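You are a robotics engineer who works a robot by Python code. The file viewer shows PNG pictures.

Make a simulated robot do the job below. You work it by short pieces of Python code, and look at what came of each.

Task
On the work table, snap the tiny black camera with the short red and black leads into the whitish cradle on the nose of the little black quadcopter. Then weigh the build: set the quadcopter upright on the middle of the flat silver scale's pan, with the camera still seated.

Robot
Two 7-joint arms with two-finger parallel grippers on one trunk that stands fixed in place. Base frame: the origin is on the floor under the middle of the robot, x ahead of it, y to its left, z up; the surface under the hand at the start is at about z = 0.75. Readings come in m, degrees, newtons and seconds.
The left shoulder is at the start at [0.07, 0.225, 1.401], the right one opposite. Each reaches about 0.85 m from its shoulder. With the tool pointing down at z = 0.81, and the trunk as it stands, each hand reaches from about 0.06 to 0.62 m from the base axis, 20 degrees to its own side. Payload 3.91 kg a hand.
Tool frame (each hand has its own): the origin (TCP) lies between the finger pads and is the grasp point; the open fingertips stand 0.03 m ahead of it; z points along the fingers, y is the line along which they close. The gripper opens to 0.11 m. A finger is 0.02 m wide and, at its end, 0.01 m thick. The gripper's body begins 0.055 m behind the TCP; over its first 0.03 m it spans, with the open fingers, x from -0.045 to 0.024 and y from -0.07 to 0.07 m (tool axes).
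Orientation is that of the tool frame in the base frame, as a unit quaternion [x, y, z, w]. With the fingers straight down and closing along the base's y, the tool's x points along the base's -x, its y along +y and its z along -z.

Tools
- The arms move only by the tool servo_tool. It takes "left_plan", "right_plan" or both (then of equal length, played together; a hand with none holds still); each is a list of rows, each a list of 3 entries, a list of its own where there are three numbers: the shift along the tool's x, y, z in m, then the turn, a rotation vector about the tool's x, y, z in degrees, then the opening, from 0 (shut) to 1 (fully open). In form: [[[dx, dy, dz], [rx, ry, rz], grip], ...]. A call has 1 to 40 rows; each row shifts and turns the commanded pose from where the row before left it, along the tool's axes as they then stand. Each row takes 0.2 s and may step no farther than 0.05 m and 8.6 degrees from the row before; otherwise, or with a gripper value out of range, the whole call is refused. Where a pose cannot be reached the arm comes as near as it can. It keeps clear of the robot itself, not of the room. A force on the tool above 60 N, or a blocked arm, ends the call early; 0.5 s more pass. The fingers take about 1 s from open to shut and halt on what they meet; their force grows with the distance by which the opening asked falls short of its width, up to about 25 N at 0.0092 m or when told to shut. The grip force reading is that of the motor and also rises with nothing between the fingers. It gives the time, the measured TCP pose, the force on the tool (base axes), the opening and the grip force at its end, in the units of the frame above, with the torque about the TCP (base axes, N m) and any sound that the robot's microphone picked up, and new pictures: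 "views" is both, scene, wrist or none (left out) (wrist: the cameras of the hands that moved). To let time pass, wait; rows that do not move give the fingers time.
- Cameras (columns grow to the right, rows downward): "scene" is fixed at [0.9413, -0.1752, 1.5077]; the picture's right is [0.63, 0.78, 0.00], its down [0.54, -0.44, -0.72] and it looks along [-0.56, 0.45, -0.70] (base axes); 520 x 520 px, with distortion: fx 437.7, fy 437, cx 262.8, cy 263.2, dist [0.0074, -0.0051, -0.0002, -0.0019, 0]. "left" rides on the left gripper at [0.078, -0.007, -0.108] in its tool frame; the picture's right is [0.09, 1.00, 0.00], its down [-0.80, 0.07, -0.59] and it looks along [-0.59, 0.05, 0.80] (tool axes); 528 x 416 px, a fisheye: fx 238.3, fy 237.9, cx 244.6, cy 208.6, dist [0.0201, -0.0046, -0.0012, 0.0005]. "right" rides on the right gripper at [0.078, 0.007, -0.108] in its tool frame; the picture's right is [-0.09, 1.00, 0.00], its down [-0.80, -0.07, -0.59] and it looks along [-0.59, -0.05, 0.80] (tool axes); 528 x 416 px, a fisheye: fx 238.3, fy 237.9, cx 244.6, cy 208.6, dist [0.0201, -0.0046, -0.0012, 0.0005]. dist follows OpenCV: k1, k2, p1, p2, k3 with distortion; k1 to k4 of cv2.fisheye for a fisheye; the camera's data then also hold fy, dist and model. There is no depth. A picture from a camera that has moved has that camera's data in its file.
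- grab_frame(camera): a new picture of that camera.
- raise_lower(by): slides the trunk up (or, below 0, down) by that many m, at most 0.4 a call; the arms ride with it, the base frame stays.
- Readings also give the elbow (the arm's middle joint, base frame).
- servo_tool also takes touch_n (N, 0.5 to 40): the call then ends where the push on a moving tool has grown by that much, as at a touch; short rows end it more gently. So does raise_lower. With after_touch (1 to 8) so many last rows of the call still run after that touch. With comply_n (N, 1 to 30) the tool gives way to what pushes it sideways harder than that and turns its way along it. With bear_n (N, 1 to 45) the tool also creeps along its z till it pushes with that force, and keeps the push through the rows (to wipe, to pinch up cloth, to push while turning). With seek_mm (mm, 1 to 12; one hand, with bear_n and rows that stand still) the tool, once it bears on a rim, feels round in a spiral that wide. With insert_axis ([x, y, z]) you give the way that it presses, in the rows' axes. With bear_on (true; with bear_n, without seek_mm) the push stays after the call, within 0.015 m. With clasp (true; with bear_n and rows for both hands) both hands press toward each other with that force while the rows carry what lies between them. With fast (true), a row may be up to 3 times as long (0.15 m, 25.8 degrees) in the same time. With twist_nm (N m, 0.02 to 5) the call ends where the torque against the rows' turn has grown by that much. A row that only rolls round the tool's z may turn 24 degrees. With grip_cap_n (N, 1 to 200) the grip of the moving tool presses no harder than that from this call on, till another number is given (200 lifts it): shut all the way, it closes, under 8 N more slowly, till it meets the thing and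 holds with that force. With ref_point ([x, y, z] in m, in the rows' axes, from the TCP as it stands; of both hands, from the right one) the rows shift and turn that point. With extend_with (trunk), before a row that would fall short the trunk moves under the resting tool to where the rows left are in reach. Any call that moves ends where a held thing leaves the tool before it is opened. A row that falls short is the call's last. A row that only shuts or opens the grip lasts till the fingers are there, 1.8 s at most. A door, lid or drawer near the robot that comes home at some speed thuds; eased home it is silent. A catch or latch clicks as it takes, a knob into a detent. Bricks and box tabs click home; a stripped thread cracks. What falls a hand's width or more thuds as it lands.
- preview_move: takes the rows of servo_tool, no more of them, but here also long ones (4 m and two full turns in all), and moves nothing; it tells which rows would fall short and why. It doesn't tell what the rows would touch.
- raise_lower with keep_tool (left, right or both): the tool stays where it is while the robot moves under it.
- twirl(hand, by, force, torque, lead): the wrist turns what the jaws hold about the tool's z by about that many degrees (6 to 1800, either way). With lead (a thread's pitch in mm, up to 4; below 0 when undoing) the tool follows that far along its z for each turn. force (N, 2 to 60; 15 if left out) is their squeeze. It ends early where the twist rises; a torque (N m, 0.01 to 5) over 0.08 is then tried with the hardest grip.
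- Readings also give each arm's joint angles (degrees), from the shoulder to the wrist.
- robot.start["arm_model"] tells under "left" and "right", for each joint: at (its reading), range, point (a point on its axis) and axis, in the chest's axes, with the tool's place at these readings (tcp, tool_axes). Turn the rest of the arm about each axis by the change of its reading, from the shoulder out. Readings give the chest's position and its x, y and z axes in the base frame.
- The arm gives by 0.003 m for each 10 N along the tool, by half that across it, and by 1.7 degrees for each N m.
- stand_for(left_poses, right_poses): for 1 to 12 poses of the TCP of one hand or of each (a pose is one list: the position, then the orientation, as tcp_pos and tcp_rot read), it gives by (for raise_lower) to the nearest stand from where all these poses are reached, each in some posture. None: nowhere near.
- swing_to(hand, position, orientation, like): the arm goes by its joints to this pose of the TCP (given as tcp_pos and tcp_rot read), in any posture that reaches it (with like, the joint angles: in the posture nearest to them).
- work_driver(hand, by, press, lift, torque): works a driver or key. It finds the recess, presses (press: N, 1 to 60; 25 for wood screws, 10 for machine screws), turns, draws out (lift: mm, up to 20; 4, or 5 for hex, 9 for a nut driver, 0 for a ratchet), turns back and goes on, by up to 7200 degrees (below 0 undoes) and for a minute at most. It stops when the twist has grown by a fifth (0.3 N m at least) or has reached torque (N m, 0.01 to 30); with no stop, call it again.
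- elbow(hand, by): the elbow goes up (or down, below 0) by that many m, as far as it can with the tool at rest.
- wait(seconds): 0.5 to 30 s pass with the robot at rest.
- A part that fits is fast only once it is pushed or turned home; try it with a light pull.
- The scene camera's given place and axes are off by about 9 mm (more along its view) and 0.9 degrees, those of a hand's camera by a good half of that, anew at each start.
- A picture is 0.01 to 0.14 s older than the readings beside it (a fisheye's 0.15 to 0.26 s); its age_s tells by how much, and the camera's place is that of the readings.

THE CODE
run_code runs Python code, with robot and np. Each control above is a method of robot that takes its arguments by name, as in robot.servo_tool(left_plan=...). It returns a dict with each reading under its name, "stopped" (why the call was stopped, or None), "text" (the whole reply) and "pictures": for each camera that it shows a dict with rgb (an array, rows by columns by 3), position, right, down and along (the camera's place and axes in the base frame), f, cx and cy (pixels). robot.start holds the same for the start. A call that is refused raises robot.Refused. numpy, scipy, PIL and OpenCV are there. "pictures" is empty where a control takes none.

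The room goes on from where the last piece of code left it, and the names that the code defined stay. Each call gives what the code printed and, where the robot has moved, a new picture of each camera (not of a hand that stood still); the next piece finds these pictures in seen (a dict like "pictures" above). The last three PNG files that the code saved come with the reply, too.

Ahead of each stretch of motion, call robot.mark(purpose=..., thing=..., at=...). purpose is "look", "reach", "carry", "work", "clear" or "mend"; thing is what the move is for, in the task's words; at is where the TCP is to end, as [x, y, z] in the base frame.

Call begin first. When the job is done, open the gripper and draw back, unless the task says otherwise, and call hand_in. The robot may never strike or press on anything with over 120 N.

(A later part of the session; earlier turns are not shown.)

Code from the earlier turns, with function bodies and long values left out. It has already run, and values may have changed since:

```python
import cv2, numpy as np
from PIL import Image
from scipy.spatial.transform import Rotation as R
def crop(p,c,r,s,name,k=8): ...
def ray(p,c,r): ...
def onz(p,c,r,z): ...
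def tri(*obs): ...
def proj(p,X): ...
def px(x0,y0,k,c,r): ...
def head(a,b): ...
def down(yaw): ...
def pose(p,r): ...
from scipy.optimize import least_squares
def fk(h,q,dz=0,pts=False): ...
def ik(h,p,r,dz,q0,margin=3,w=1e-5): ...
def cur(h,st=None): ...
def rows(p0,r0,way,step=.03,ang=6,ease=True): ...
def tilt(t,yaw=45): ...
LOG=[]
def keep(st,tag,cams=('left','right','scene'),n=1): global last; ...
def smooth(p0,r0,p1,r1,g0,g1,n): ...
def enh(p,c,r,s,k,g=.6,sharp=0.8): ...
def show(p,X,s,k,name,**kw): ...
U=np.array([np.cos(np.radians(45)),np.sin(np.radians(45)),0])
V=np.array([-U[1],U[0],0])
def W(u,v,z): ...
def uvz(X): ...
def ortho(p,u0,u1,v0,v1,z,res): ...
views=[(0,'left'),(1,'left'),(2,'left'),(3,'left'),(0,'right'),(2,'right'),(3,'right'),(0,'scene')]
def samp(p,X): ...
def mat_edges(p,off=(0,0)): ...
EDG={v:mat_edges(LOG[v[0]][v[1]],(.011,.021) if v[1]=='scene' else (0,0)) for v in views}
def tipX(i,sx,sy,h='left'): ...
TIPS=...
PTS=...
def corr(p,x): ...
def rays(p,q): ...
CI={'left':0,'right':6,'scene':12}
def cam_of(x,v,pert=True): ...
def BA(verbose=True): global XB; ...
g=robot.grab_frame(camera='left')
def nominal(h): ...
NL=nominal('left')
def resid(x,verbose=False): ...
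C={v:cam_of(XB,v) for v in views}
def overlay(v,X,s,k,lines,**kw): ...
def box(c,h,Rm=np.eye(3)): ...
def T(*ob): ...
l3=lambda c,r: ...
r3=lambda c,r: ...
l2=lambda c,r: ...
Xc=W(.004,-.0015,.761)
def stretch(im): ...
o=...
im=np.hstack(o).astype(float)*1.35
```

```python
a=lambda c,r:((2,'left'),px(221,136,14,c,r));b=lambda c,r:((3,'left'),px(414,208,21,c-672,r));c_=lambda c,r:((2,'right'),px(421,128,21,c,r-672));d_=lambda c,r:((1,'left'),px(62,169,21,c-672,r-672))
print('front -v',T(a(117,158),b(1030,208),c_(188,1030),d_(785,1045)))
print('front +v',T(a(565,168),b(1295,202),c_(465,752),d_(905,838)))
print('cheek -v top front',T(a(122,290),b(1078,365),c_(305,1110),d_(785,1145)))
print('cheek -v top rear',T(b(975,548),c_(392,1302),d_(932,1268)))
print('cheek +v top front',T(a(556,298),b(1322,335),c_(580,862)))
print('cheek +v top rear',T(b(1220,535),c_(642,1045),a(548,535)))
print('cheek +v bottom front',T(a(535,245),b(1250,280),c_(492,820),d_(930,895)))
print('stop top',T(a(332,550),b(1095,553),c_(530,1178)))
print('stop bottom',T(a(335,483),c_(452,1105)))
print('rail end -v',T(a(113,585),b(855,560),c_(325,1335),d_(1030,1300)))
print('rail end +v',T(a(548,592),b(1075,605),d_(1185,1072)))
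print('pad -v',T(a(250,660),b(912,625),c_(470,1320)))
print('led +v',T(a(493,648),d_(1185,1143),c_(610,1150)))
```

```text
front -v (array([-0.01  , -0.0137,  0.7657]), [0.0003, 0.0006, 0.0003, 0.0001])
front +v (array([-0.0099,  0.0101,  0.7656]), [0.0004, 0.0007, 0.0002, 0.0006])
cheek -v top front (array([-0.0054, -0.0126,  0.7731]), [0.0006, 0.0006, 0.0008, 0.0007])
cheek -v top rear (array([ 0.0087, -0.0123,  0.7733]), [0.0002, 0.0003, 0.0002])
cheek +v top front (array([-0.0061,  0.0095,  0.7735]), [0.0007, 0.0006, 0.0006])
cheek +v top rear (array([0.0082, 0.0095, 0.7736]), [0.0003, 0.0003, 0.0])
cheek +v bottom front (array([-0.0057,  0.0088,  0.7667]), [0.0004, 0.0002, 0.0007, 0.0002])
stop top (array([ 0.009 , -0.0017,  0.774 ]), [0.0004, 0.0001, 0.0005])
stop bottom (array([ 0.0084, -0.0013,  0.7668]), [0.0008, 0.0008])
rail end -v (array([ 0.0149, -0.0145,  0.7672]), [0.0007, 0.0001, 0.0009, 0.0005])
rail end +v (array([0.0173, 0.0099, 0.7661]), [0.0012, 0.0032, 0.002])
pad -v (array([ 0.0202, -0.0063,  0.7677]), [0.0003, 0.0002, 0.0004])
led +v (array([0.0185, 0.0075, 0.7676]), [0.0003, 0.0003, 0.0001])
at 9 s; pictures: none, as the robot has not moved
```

View /workdir/runs/start0/b.png

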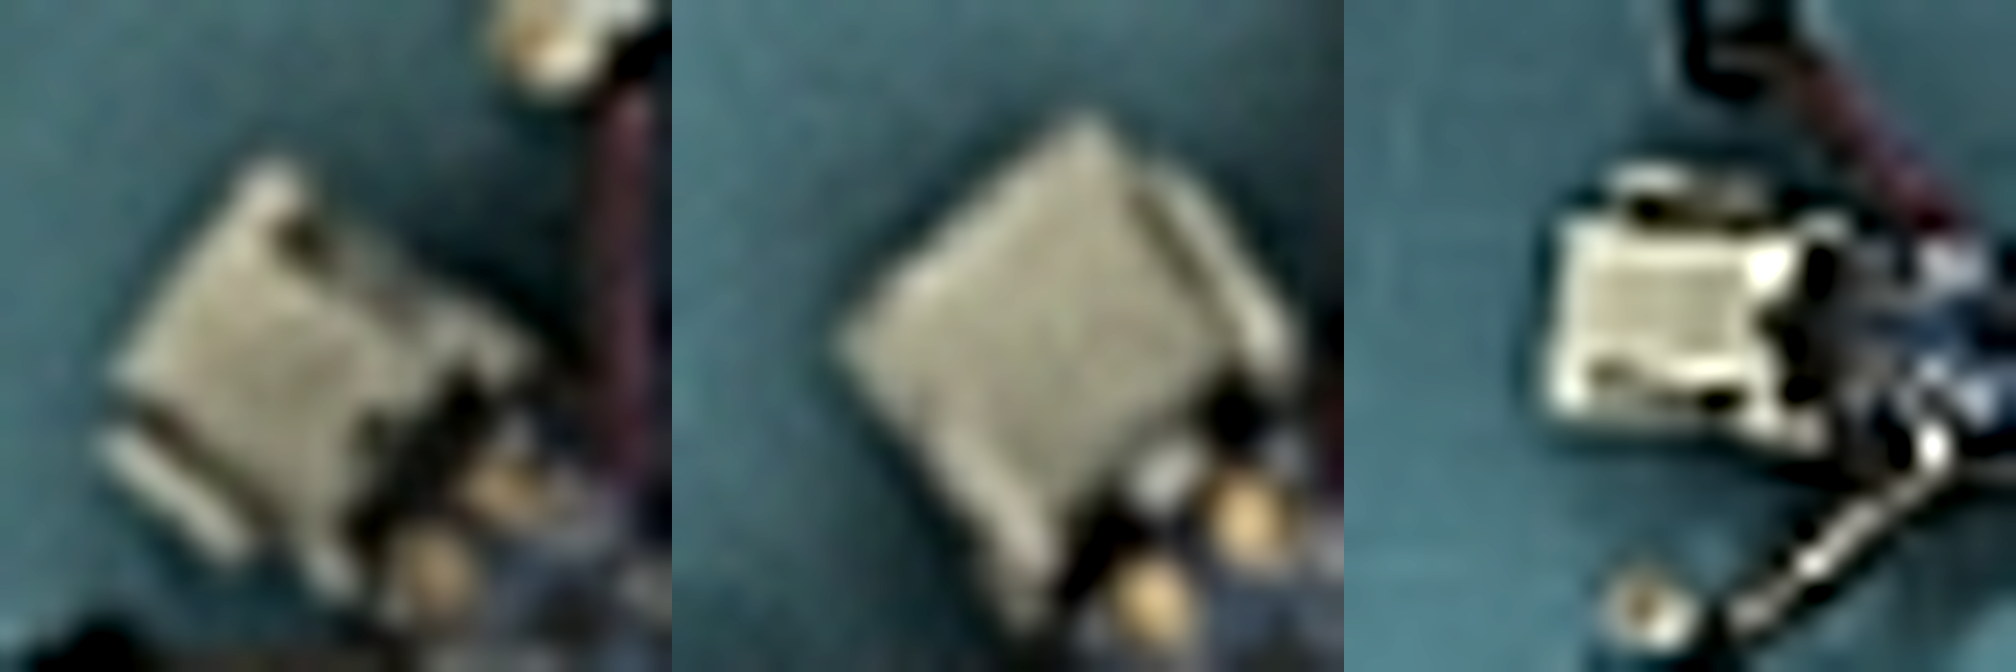

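```python
fr=[robot.grab_frame(camera='scene')['pictures']['scene'] for i in range(2)]
Xa=W(-.0694,-.2315,.776)
SC2=corr(LOG[2]['scene'],XB[12:18])
o=[overlay(v,Xa,s,k,[],g=1.0,sharp=1.5) for v,s,k in [((3,'left'),28,12),((3,'right'),24,14),(SC2,16,21),((0,'right'),16,21)]]
Image.fromarray(np.vstack([np.hstack(o[:2]),np.hstack(o[2:])])).save('a.png')
```

```text
crop 220 141 12
crop 417 161 14
crop 202 368 21
crop 242 170 21
at 9 s; pictures: a.png
```

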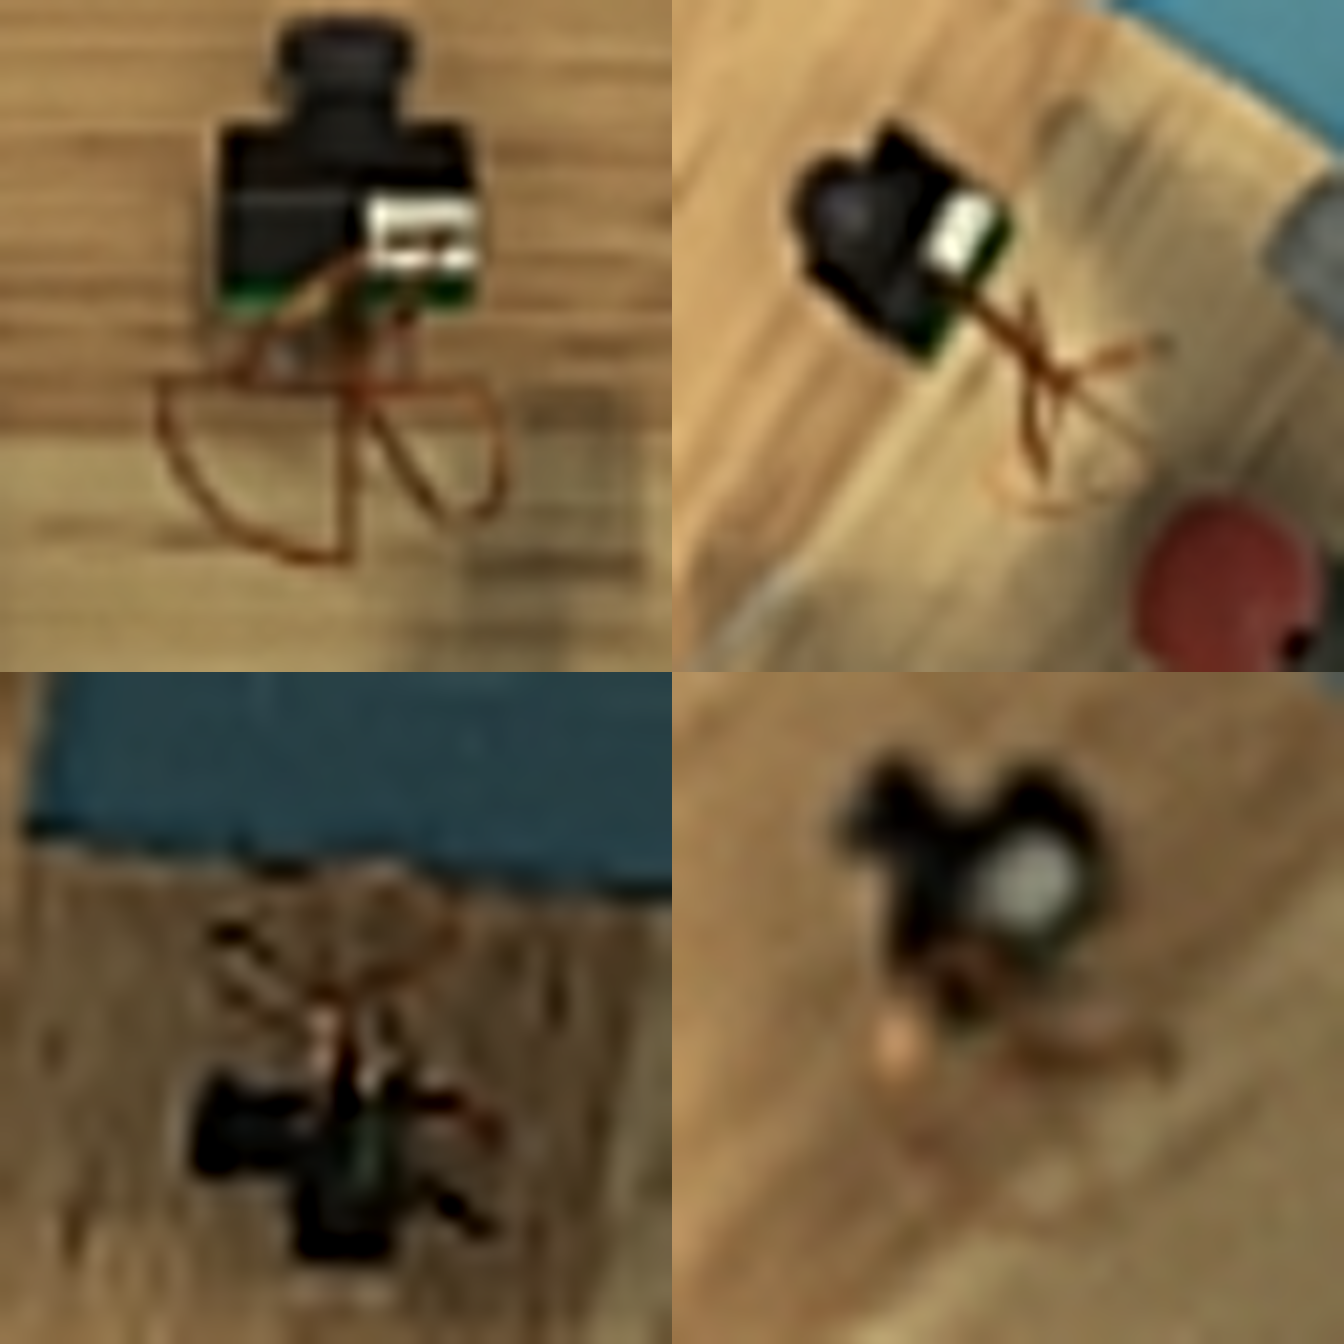

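```python
a=lambda c,r:((3,'left'),px(220,141,12,c,r));b=lambda c,r:((3,'right'),px(417,161,14,c-672,r));s_=lambda c,r:((0,'scene'),px(202,368,21,c,r-672))
c0=np.array([-.0706,-.2315,.7515])
for nm,ob in [('A1',[a(160,378),b(985,470)]),('A2',[a(347,560),b(1150,450)]),('B1',[a(487,385),b(1030,290)]),('B2',[a(450,522),b(1165,345)]),('C1',[a(240,378),b(1045,480)]),('C2',[a(358,250),b(1020,350)]),('hub',[a(352,385),b(1055,378),s_(340,1010)]),
  ('lead r',[l2(660,662),a(398,350)]),('lead b',[l2(565,682),a(290,350)])]:
    X,er=T(*ob);print(nm,((X-c0)*1000).round(1),er)
```

```text
A1 [  1.5 -11.7  28.7] [0.0004, 0.0004]
A2 [ 9.1 -0.2 38.4] [0.0001, 0.0001]
B1 [ 5.   6.6 20.5] [0.0029, 0.0029]
B2 [10.5  7.2 32. ] [0.0008, 0.0008]
C1 [-4.4 -6.7 39.6] [0.0, 0.0]
C2 [-9.3  0.8 32.5] [0.0005, 0.0005]
hub [ 1.2 -0.2 29.8] [0.0003, 0.0002, 0.0005]
lead r [15.2  3.8 -0.3] [0.0006, 0.0006]
lead b [14.7 -4.2  0.3] [0.0005, 0.0005]
at 9 s; pictures: none, as the robot has not moved
```

```python
HE=corr(NL,XB[:6])
def camM(p): return np.array([p['right'],p['down'],p['along']]).T
def tcp_from_cam(p):
    Rt=camM(p)@camM(HE).T; return p['position']-Rt@HE['position'],R.from_matrix(Rt)
for i in range(4):
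    pt,rt=tcp_from_cam(C[(i,'left')]);pp,rr=cur('left',LOG[i]['st']);print(i,uvz(pt),uvz(pp),np.degrees((rt*rr.inv()).as_rotvec()))
pt,rt=tcp_from_cam(C[(3,'left')]);pp,rr=cur('left')
tgt=W(-.0795,-.2315,.7905)+(pp-pt)*0.7
pl=smooth(pp,rr,tgt,down(45),.42,.28,6)
t=robot.preview_move(left_plan=pl)['text'];print(t,tgt)
if 'short' not in t:
    robot.mark(purpose='reach',thing='tiny black camera',at=list(map(float,tgt)))
    st=robot.servo_tool(left_plan=pl);print(st['text'])
    e=keep(st,'atcam',n=6)
    Xa=W(-.0706,-.2315,.765)
    show(corr(e['left'],XB[:6]),Xa,45,10,'a.png');show(corr(e['right'],XB[6:12]),Xa,30,14,'b.png');show(corr(e['scene'],XB[12:18]),Xa,20,20,'c.png')
```

```text
0 [0.1032 0.2199 1.0172] [0.1039 0.2205 1.0169] [ 0.1488 -0.0062  0.0263]
1 [0.1028 0.2193 0.8971] [0.1024 0.2199 0.8975] [ 0.0552  0.0836 -0.0517]
2 [-0.0034 -0.0008  0.8257] [-0.0047  0.0001  0.8255] [0.1029 0.0259 0.0623]
3 [-0.0823 -0.233   0.8371] [-0.0815 -0.2307  0.8359] [-0.0458 -0.0987  0.0033]
every row is in reach [0.5567 0.0066 0.7896]
time: 11.0
left_tcp_pos: [0.5569, 0.0066, 0.7903]
left_tcp_rot: [-0.381, 0.925, -0.002, -0.001]
left_contact_force: [1.1, 0.6, -0.5]
left_wrist_torque: [-0.01, 0.01, -0.01]
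left_finger_gap: 0.0299
left_grip_force: 0.0
left_joint angles: [62.0, -6.9, -76.6, 25.3, -69.4, -25.6, 158.8]
left_elbow: [0.3315, 0.1685, 1.1451]
right_tcp_pos: [0.3984, -0.1898, 0.8745]
right_tcp_rot: [0.215, 0.977, 0.003, 0.001]
right_contact_force: [-0.3, -0.1, 0.3]
right_wrist_torque: [0.04, 0.03, 0.05]
right_finger_gap: 0.1101
right_grip_force: 0.1
right_joint angles: [-7.6, 4.5, -10.1, 114.9, 11.4, -106.5, 24.5]
right_elbow: [0.0507, -0.2439, 0.9817]
left joints allow a turn about the tool's z of: [360.0, -90.0]
trunk travel left (down, up): [-0.776, 0.164]
chest position: [0.0046, -0.0011, 1.2812]
chest axes: [[1.0, 0.0, -0.0038], [0.0, 1.0, 0.0007], [0.0038, -0.0007, 1.0]]
crop 200 144 10
crop 406 150 14
crop 197 367 20
at 11 s; pictures: scene, left, a.png, b.png, c.png
```

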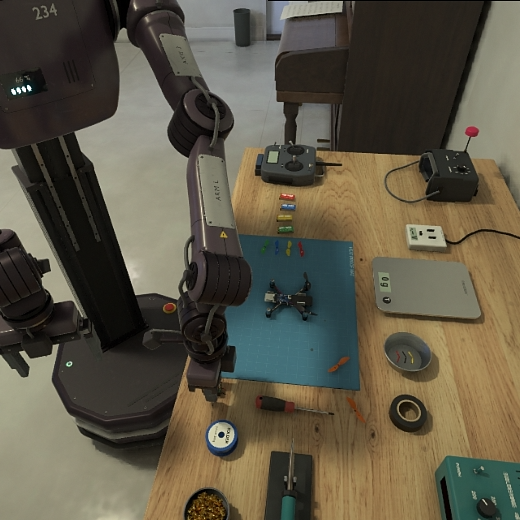

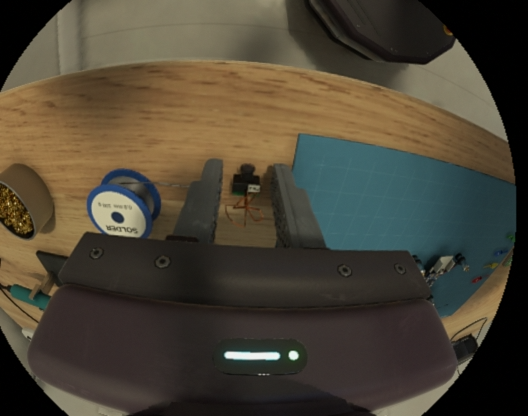

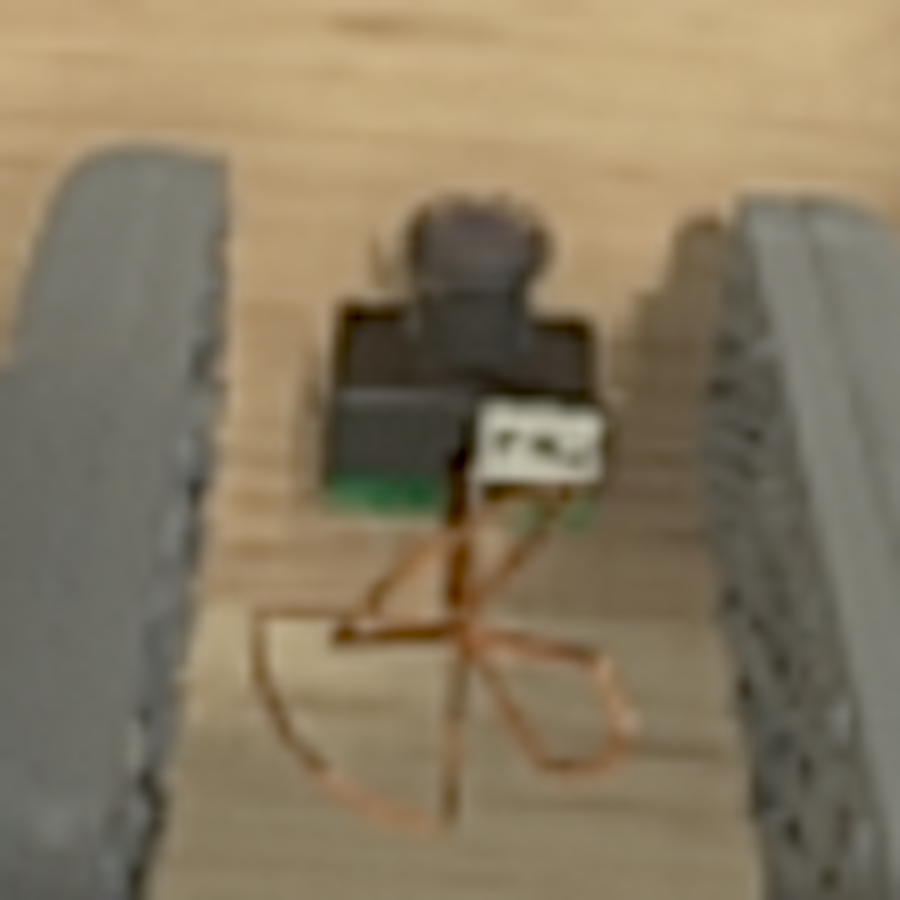

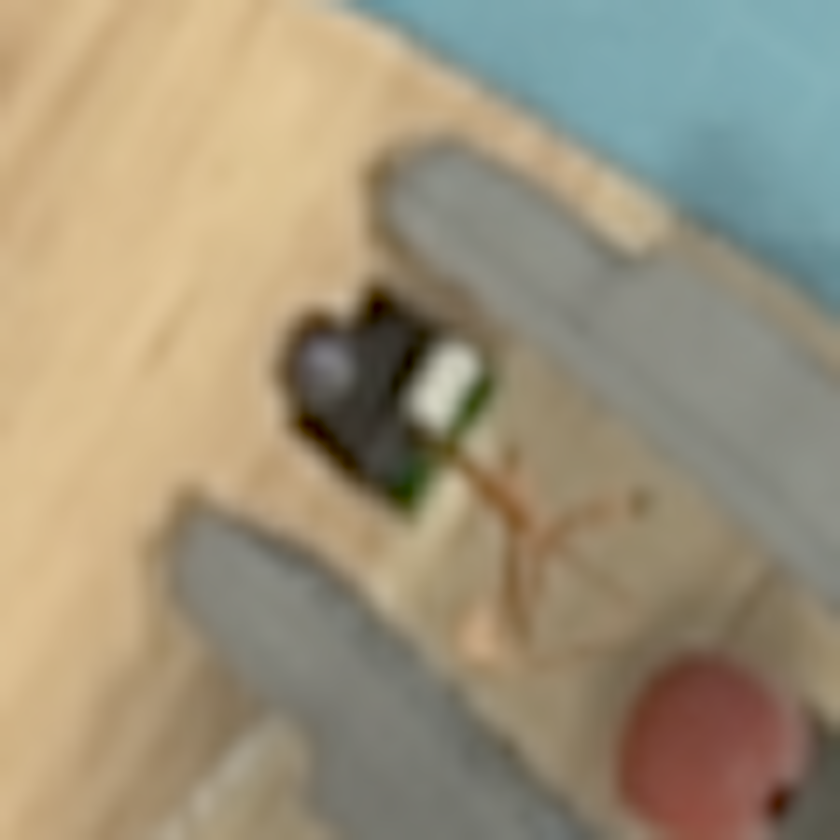

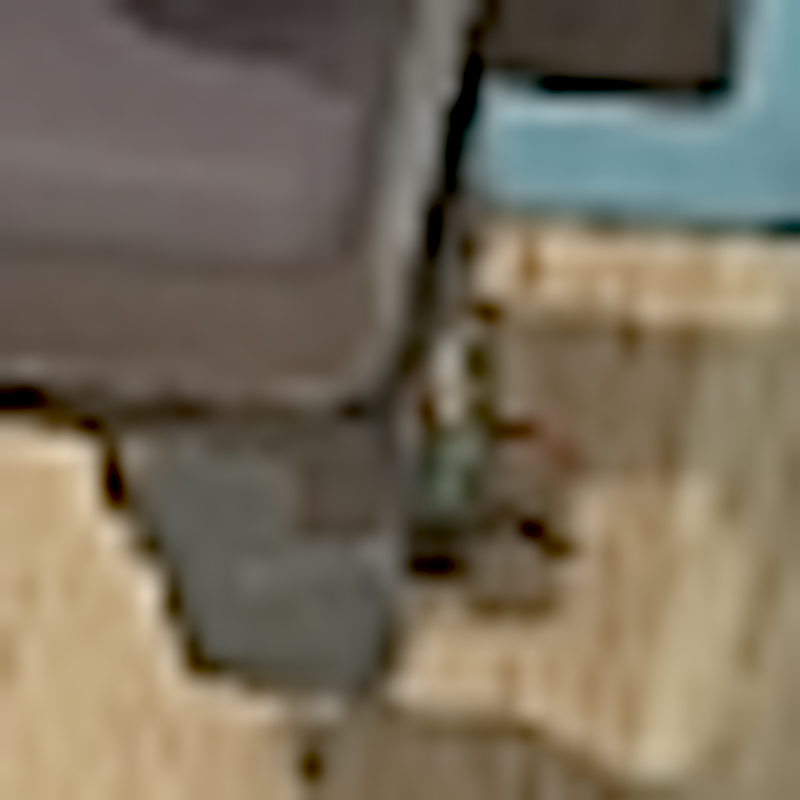

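```python
views+= [(4,'left')]
EDG[(4,'left')]=mat_edges(corr(LOG[4]['left'],XB[:6]))
l4=lambda c,r:((4,'left'),px(200,144,10,c,r))
PTS.update({'fb+':[l3(645,326),r3(395,200),l2(632,275),l4(596,321)],'fb-':[l3(358,326),r3(290,368),l4(336,301)],'rt-':[l3(353,540),r3(435,482),l4(323,507)],'hub':[l3(510,632),r3(580,495),l4(462,632)],'label':[l3(588,455),r3(472,328),l2(432,412),l4(539,443)]})
TIPS+=[(4,'left',1,-1,px(200,144,10,227,158)),(4,'left',1,1,px(200,144,10,736,200))]
BA(False)
C={v:cam_of(XB,v) for v in views};HE=corr(NL,XB[:6])
pt,rt=tcp_from_cam(C[(4,'left')]);pp,rr=cur('left');print(uvz(pt),uvz(pp),np.degrees((rt*rr.inv()).as_rotvec()))
r4=lambda c,r:((3,'right'),px(406,150,14,c,r))
print('tip -v front',T(l4(227,158),r4(190,490)))
print('tip +v front',T(l4(736,200),r4(370,203)))
RU=np.array([U,V,[0,0,1]]).T
def fingers(pt,rt,gap):
    L=[]
    for sy in(-1,1): L.append([pt+rt.apply([sx*.0095,sy*(gap+.0023)/2,z]) for sx,z in[(1,0),(1,.0297),(-1,.0297),(-1,0)]])
    return L
def withimg(p,q): p=dict(p);p['flt']=q['flt'];p['rgb']=q['rgb'];return p
L=box(W(-.0706,-.2315,.7583),np.array([.00385,.00865,.00685]),RU)+fingers(pt,rt,.0299)
Image.fromarray(np.hstack([overlay((4,'left'),Xa,35,10,L),overlay(withimg(C[(3,'right')],e['right']),Xa,25,14,L)])).save('a.png')
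```

```text
[[-0.0009  0.0021  0.0063 -0.0034 -0.0042  0.0026]
 [ 0.0067  0.002   0.0045 -0.0002 -0.0026 -0.0031]
 [ 0.001   0.0109  0.0054 -0.0057 -0.0111  0.0031]]
[[0.0002 0.0007 0.0011 0.0011 0.0012 0.0012]
 [0.0011 0.0011 0.0015 0.0017 0.0025 0.0018]
 [0.0017 0.0017 0.0015 0.0013 0.0017 0.0014]]
[-0.1079  0.1914 -0.2009  0.2186  0.0019  0.7529  0.0014  0.0021  0.0094  0.0296] [0.0005 0.0006 0.0005 0.0005 0.0014 0.0013 0.0006 0.0004 0.0001 0.0011]
[[ 0.0003 -0.0001 -0.0013  0.0001  0.0003 -0.0002]
 [-0.0001 -0.0003  0.0001  0.0006 -0.0009  0.0006]
 [ 0.0003  0.0012  0.0016 -0.0001 -0.0004  0.0005]
 [-0.0015 -0.0003 -0.0003 -0.0003  0.0002  0.0003]
 [-0.0004  0.0002 -0.0003 -0.0002  0.0006 -0.0007]
 [ 0.0009 -0.0002  0.0003  0.0005  0.0003 -0.001 ]
 [-0.      0.0001  0.0001 -0.0003 -0.0015  0.0025]
 [ 0.     -0.     -0.     -0.     -0.     -0.    ]
 [-0.0003 -0.0001 -0.0001 -0.0003  0.0002 -0.0002]]
FL [ 0.0028 -0.0442  0.7765]
FR [0.0029 0.0415 0.7764]
fb+ [-0.0744 -0.2225  0.7514]
fb- [-0.0741 -0.2401  0.7506]
rt- [-0.0667 -0.24    0.7652]
hub [-0.0691 -0.2312  0.7812]
label [-0.0716 -0.2264  0.7635]
[-0.079  -0.2312  0.7894] [-0.0788 -0.23    0.7903] [-0.0068  0.0923  0.0915]
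tip -v front (array([-0.0873, -0.248 ,  0.757 ]), [0.0005, 0.0005])
tip +v front (array([-0.0875, -0.2155,  0.7581]), [0.0002, 0.0002])
crop 210 154 10
crop 411 155 14
at 11 s; pictures: a.png
```

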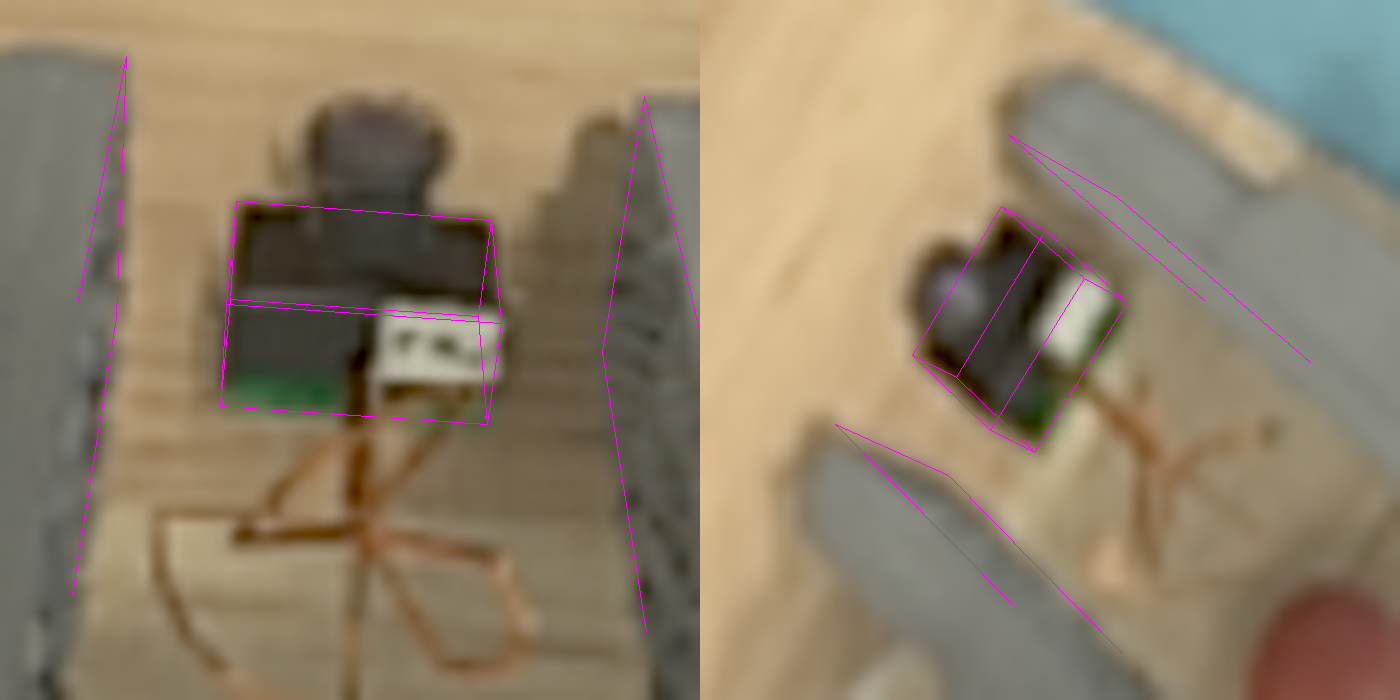

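```python
robot.mark(purpose='reach',thing='tiny black camera',at=[0.5569,0.0066,0.7911])
st=robot.servo_tool(left_plan=[[[0,0,-.0008],[0,0,0],.24],[[0,0,0],[0,0,0],0.],[[0,0,0],[0,0,0],0.]],grip_cap_n=7);print(st['text'])
e=keep(st,'grip',n=6)
show(corr(e['left'],XB[:6]),Xa,45,10,'a.png');show(corr(e['right'],XB[6:12]),Xa,30,14,'b.png')
```

```text
time: 12.4
left_tcp_pos: [0.5582, 0.0053, 0.791]
left_tcp_rot: [-0.38, 0.925, 0.0, -0.003]
left_contact_force: [0.7, -0.6, 0.7]
left_mean force: [-0.07, -0.46, 0.55]
left_wrist_torque: [0.01, 0.01, 0.03]
left_finger_gap: 0.0213
left_grip_force: 6.8
left_joint angles: [62.2, -7.6, -76.4, 24.1, -69.7, -25.5, 158.3]
left_elbow: [0.3313, 0.1677, 1.1495]
right_tcp_pos: [0.3982, -0.1899, 0.8746]
right_tcp_rot: [0.215, 0.977, 0.003, 0.001]
right_contact_force: [-1.0, 0.9, 0.5]
right_mean force: [0.06, 0.14, -0.2]
right_wrist_torque: [0.02, -0.01, -0.02]
right_finger_gap: 0.1101
right_grip_force: 0.1
right_joint angles: [-7.6, 4.5, -10.1, 114.9, 11.4, -106.5, 24.5]
right_elbow: [0.0507, -0.2439, 0.9817]
left joints allow a turn about the tool's z of: [360.0, -90.0]
trunk travel left (down, up): [-0.776, 0.164]
chest position: [0.0042, -0.0011, 1.2813]
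chest axes: [[1.0, 0.0, -0.0035], [0.0, 1.0, 0.0007], [0.0035, -0.0007, 1.0]]
crop 202 144 10
crop 405 151 14
at 12 s; pictures: scene, left, a.png, b.png
```

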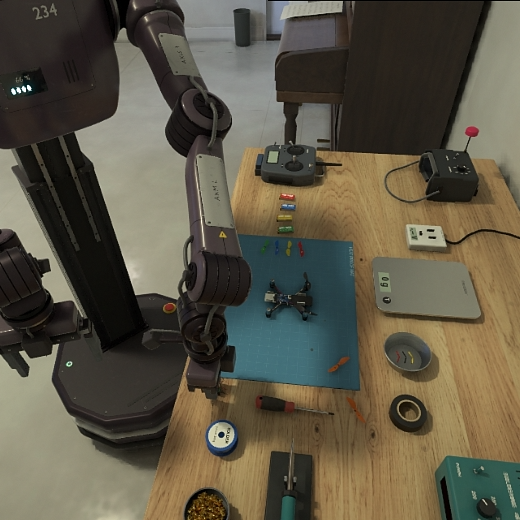

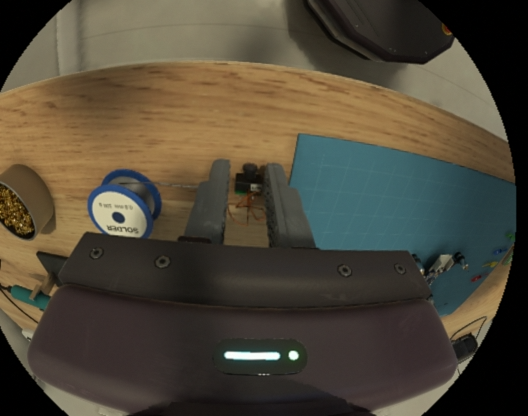

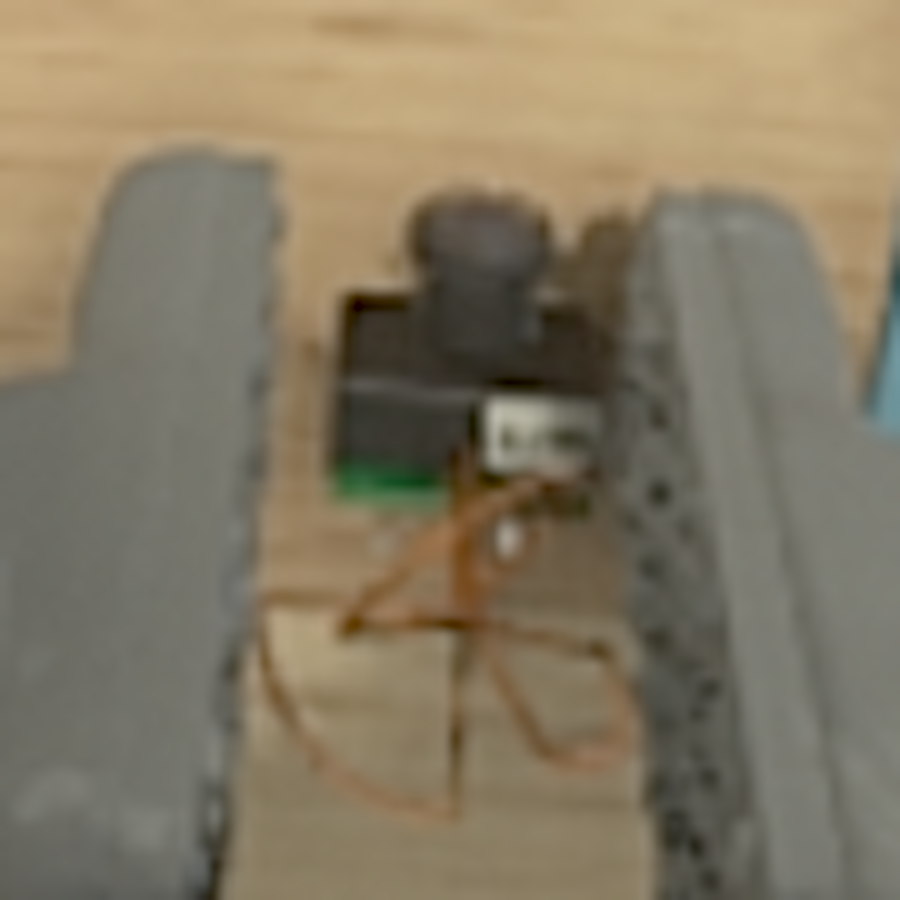

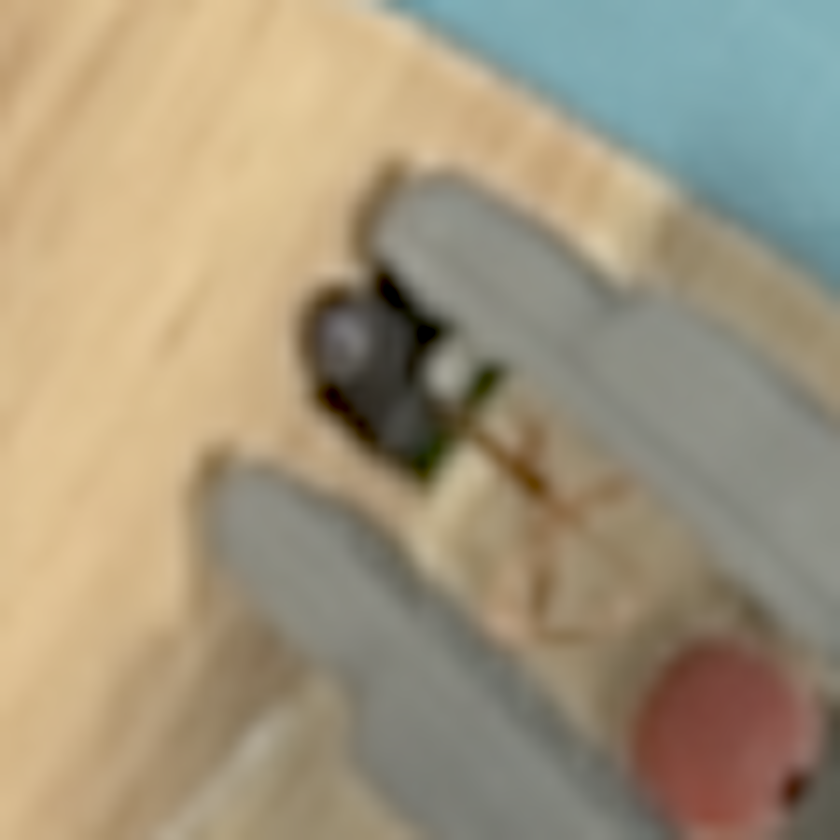

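```python
st=robot.wait(seconds=0.5);last=st;print(st['left_finger_gap'],st['left_grip_force'],st['left_tcp_pos'])
# 3-fold model of lobe ends
obsA1=[a(160,378),b(985,470),l4(255,612)];obsA2=[a(347,560),b(1150,450),l4(447,832)]
obsB1=[a(450,522),b(1165,345),l4(548,768)];obsB2=[a(487,385),l4(600,660)]
obsC1=[a(358,250),l4(530,490)];obsC2=[a(240,378),b(1045,480),l4(335,637)]
for nm,ob in zip('A1 A2 B1 B2 C1 C2'.split(),[obsA1,obsA2,obsB1,obsB2,obsC1,obsC2]):
    X,er=T(*ob);print(nm,((X-c0)*1000).round(1),er)
def lobes(x,n=14):
    hub=W(*x[:3]);r,a1,e1,a2,e2=x[3:8];out=[]
    for k in range(3):
        f=lambda az,el:RU@np.array([np.cos(el)*np.cos(az+k*2*np.pi/3),np.cos(el)*np.sin(az+k*2*np.pi/3),np.sin(el)])
        p,q=f(a1,e1),f(a2,e2);arc=[p*(1-t)+q*t for t in np.linspace(0,1,n)]
        out.append(np.array([hub]+[hub+r*w/np.linalg.norm(w) for w in arc]+[hub]))
    return out
def rs(x):
    Lb=lobes(x);r=[]
    for X,ob in [(Lb[0][1],obsA1),(Lb[0][-2],obsA2),(Lb[1][1],obsB1),(Lb[1][-2],obsB2),(Lb[2][-2],obsC2),(Lb[0][0],PTS['hub'])]:
        for v,q in ob: r+=list(proj(C[v],X)[0]-q)
    return r
s=least_squares(rs,[-.0691,-.2312,.7812,.012,-1.57,0,0,.8],loss='soft_l1',x_scale=[.001]*4+[.1]*4);print(s.x,np.round(s.fun,1))
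LB=lobes(s.x)
for l in LB: print(((uvz(l[1:-1])-c0)*1000).round(1))
Image.fromarray(np.hstack([overlay((4,'left'),W(-.07,-.2315,.775),35,10,LB),overlay((3,'right'),W(-.07,-.2315,.775),25,14,LB)])).save('a.png')
```

```text
0.0213 6.7 [0.5582, 0.0053, 0.791]
A1 [  2.  -11.6  28.2] [0.0003, 0.0005, 0.0003]
A2 [ 9.5  0.1 38.1] [0.0002, 0.0001, 0.0002]
B1 [10.9  7.1 31.1] [0.0004, 0.0013, 0.001]
B2 [-1.7  8.2 35.7] [0.0004, 0.0004]
C1 [-10.9   1.8  34.3] [0.0013, 0.0013]
C2 [-4.2 -6.6 39.2] [0.0002, 0.0002, 0.0004]
[-0.0694 -0.2311  0.7811  0.012  -1.5614 -0.0083 -0.0287  0.7703] [ 0.2  0.2 -0.   0.7  0.3  0.1  0.1  0.4  0.1  0.   0.  -0.1 -0.5 -0.2 -1.6  0.2  0.1  0.  -0.5  0.1  0.8  0.4 -0.7  0.1 -0.5 -0.1  0.1  0.3 -0.1
 -0.5 -0.  -0.3  0.2 -0.6]
[[  1.3 -11.6  29.5]
 [  2.  -11.6  30.2]
 [  2.8 -11.4  31. ]
 [  3.7 -11.1  31.9]
 [  4.7 -10.6  32.8]
 [  5.8  -9.8  33.9]
 [  6.8  -8.8  34.9]
 [  7.7  -7.5  35.8]
 [  8.5  -6.1  36.5]
 [  9.   -4.7  37.1]
 [  9.4  -3.3  37.5]
 [  9.6  -2.   37.8]
 [  9.8  -0.8  37.9]
 [  9.8   0.1  37.9]]
[[11.5  6.5 29.5]
 [11.1  7.1 30.2]
 [10.6  7.7 31. ]
 [ 9.9  8.4 31.9]
 [ 8.9  9.  32.8]
 [ 7.7  9.5 33.9]
 [ 6.3  9.9 34.9]
 [ 4.8 10.  35.8]
 [ 3.2 10.  36.5]
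 [ 1.6  9.7 37.1]
 [ 0.2  9.4 37.5]
 [-1.   8.9 37.8]
 [-2.1  8.5 37.9]
 [-2.9  8.  37.9]]
[[ -9.3   6.3  29.5]
 [ -9.6   5.7  30.2]
 [ -9.9   4.9  31. ]
 [-10.1   3.9  31.9]
 [-10.2   2.8  32.8]
 [-10.    1.5  33.9]
 [ -9.6   0.1  34.9]
 [ -9.   -1.3  35.8]
 [ -8.1  -2.7  36.5]
 [ -7.2  -3.9  37.1]
 [ -6.1  -4.9  37.5]
 [ -5.1  -5.8  37.8]
 [ -4.2  -6.4  37.9]
 [ -3.4  -7.   37.9]]
crop 210 164 10
crop 415 159 14
at 13 s; pictures: scene, a.png
```

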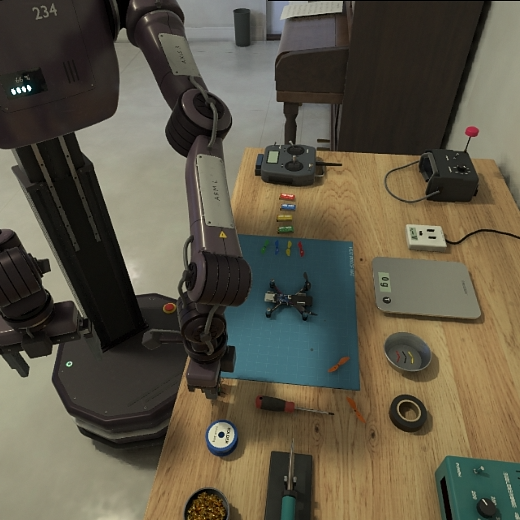

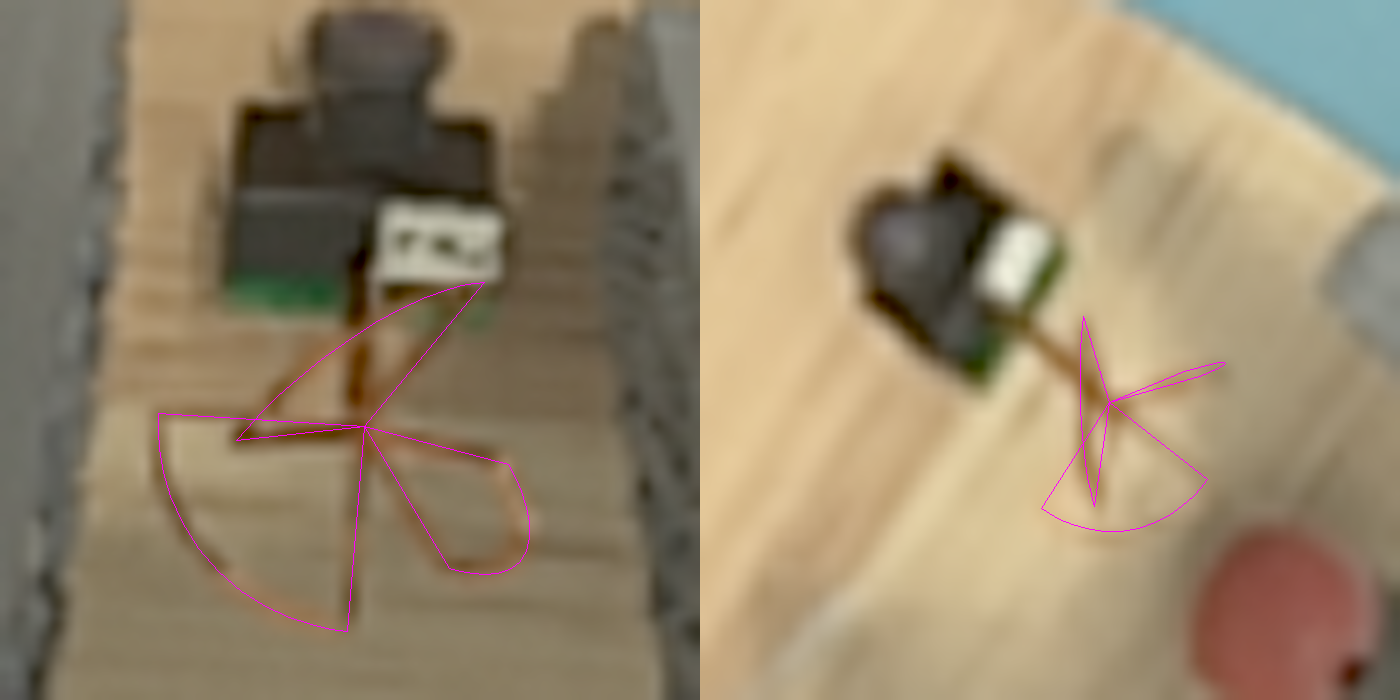

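```python
def locate(i,c='left',extra=[]):
    p0=corr(LOG[i][c],XB[CI[c]:CI[c]+6]);E=mat_edges(p0);u0,u1,v0,v1,th,zt,tk=XB[18:25]
    def f(x):
        p=corr(p0,x);d=rays(p,E[:,1:]);k=E[:,0].astype(int);cc=uvz(p['position'])
        z=np.where(np.array([cc[0]<u0,cc[0]>u1,cc[1]<v0,cc[1]>v1])[k],zt-tk,zt);L=(z-p['position'][2])/d[:,2];X=uvz(p['position']+d*L[:,None])
        aa=X[:,0]*np.cos(th)+X[:,1]*np.sin(th);bb=-X[:,0]*np.sin(th)+X[:,1]*np.cos(th);dn=np.where(k<2,d@U,d@V)
        er=(np.where(k<2,aa,bb)-np.array([u0,u1,v0,v1])[k])*p['f']/L*np.abs(d[:,2])/np.hypot(dn,d[:,2])
        return np.concatenate([er/.25,x/np.array([.0008]*3+[.0012]*3)]+[(proj(p,X)[0]-q)/.4 for X,q in extra])
    s=least_squares(f,np.zeros(6),loss='soft_l1',x_scale=.001);C[(i,c)]=corr(p0,s.x);print('loc',s.x,np.bincount(E[:,0].astype(int)),np.median(np.abs(s.fun))*.25);return C[(i,c)]
p=locate(5);pt,rt=tcp_from_cam(p);pp,rr=cur('left');print(uvz(pt),uvz(pp))
for nm,q,z in [('fb-',(340,290),.7506),('rt-',(330,497),.7652),('hub',(467,622),.7812)]: print(nm,uvz(onz(p,*px(202,144,10,*q),z)))
hubnow=uvz(onz(p,*px(202,144,10,467,622),.7812));sh=hubnow-np.array([-.0691,-.2312,.7812]);print(sh)
TH=13;rg=tilt(TH)
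corner=W(-.0704+sh[0]+.0020,-.2313+sh[1],.7512+.0099)   # rear corner of the fingertips
tg=corner-rg.apply([-.0097,0,.0305]);print(uvz(tg))
pl=[[[0,0,0],[0,0,0],.28]]+smooth(pt,rt,tg,rg,.28,.28,4)
t=robot.preview_move(left_plan=pl)['text'];print(t)
if 'short' not in t and np.abs(sh).max()<.003:
    robot.mark(purpose='mend',thing='tiny black camera',at=list(map(float,tg)))
    st=robot.servo_tool(left_plan=pl);print(st['text'])
    e=keep(st,'lean',n=6)
    show(corr(e['left'],XB[:6]),Xa,45,10,'a.png');show(withimg(C[(3,'right')],e['right']),Xa,30,14,'b.png');show(corr(e['scene'],XB[12:18]),Xa,20,20,'c.png')
```

```text
loc [ 0.001   0.0003  0.0004  0.0003 -0.0004  0.0003] [24  2  3 18] 0.08299464064148222
[-0.0793 -0.2315  0.7905] [-0.0788 -0.2319  0.791 ]
fb- [-0.0749 -0.2386  0.7506]
rt- [-0.0674 -0.2384  0.7652]
hub [-0.0695 -0.2299  0.7812]
[-0.0004  0.0013  0.    ]
[-0.0852 -0.23    0.7886]
every row is in reach
time: 14.7
left_tcp_pos: [0.5514, 0.0021, 0.7894]
left_tcp_rot: [-0.381, 0.918, 0.041, 0.105]
left_contact_force: [-0.1, -0.5, -0.4]
left_wrist_torque: [0.02, 0.0, 0.03]
left_finger_gap: 0.0311
left_grip_force: 0.0
left_joint angles: [58.1, -4.5, -76.9, 38.0, -67.7, -43.1, 166.4]
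left_elbow: [0.3237, 0.1844, 1.1289]
right_tcp_pos: [0.3982, -0.1899, 0.8744]
right_tcp_rot: [0.215, 0.977, 0.003, 0.001]
right_contact_force: [-0.4, 0.3, 0.0]
right_wrist_torque: [0.01, -0.02, 0.0]
right_finger_gap: 0.1101
right_grip_force: 0.0
right_joint angles: [-7.6, 4.5, -10.1, 114.9, 11.4, -106.5, 24.5]
right_elbow: [0.0507, -0.2439, 0.9817]
left joints allow a turn about the tool's z of: [360.0, -100.0]
trunk travel left (down, up): [-0.776, 0.164]
chest position: [0.0043, -0.0012, 1.2815]
chest axes: [[1.0, 0.0, -0.0036], [0.0, 1.0, 0.0008], [0.0036, -0.0008, 1.0]]
crop 197 142 10
crop 406 150 14
crop 197 367 20
at 15 s; pictures: scene, left, a.png, b.png, c.png
```

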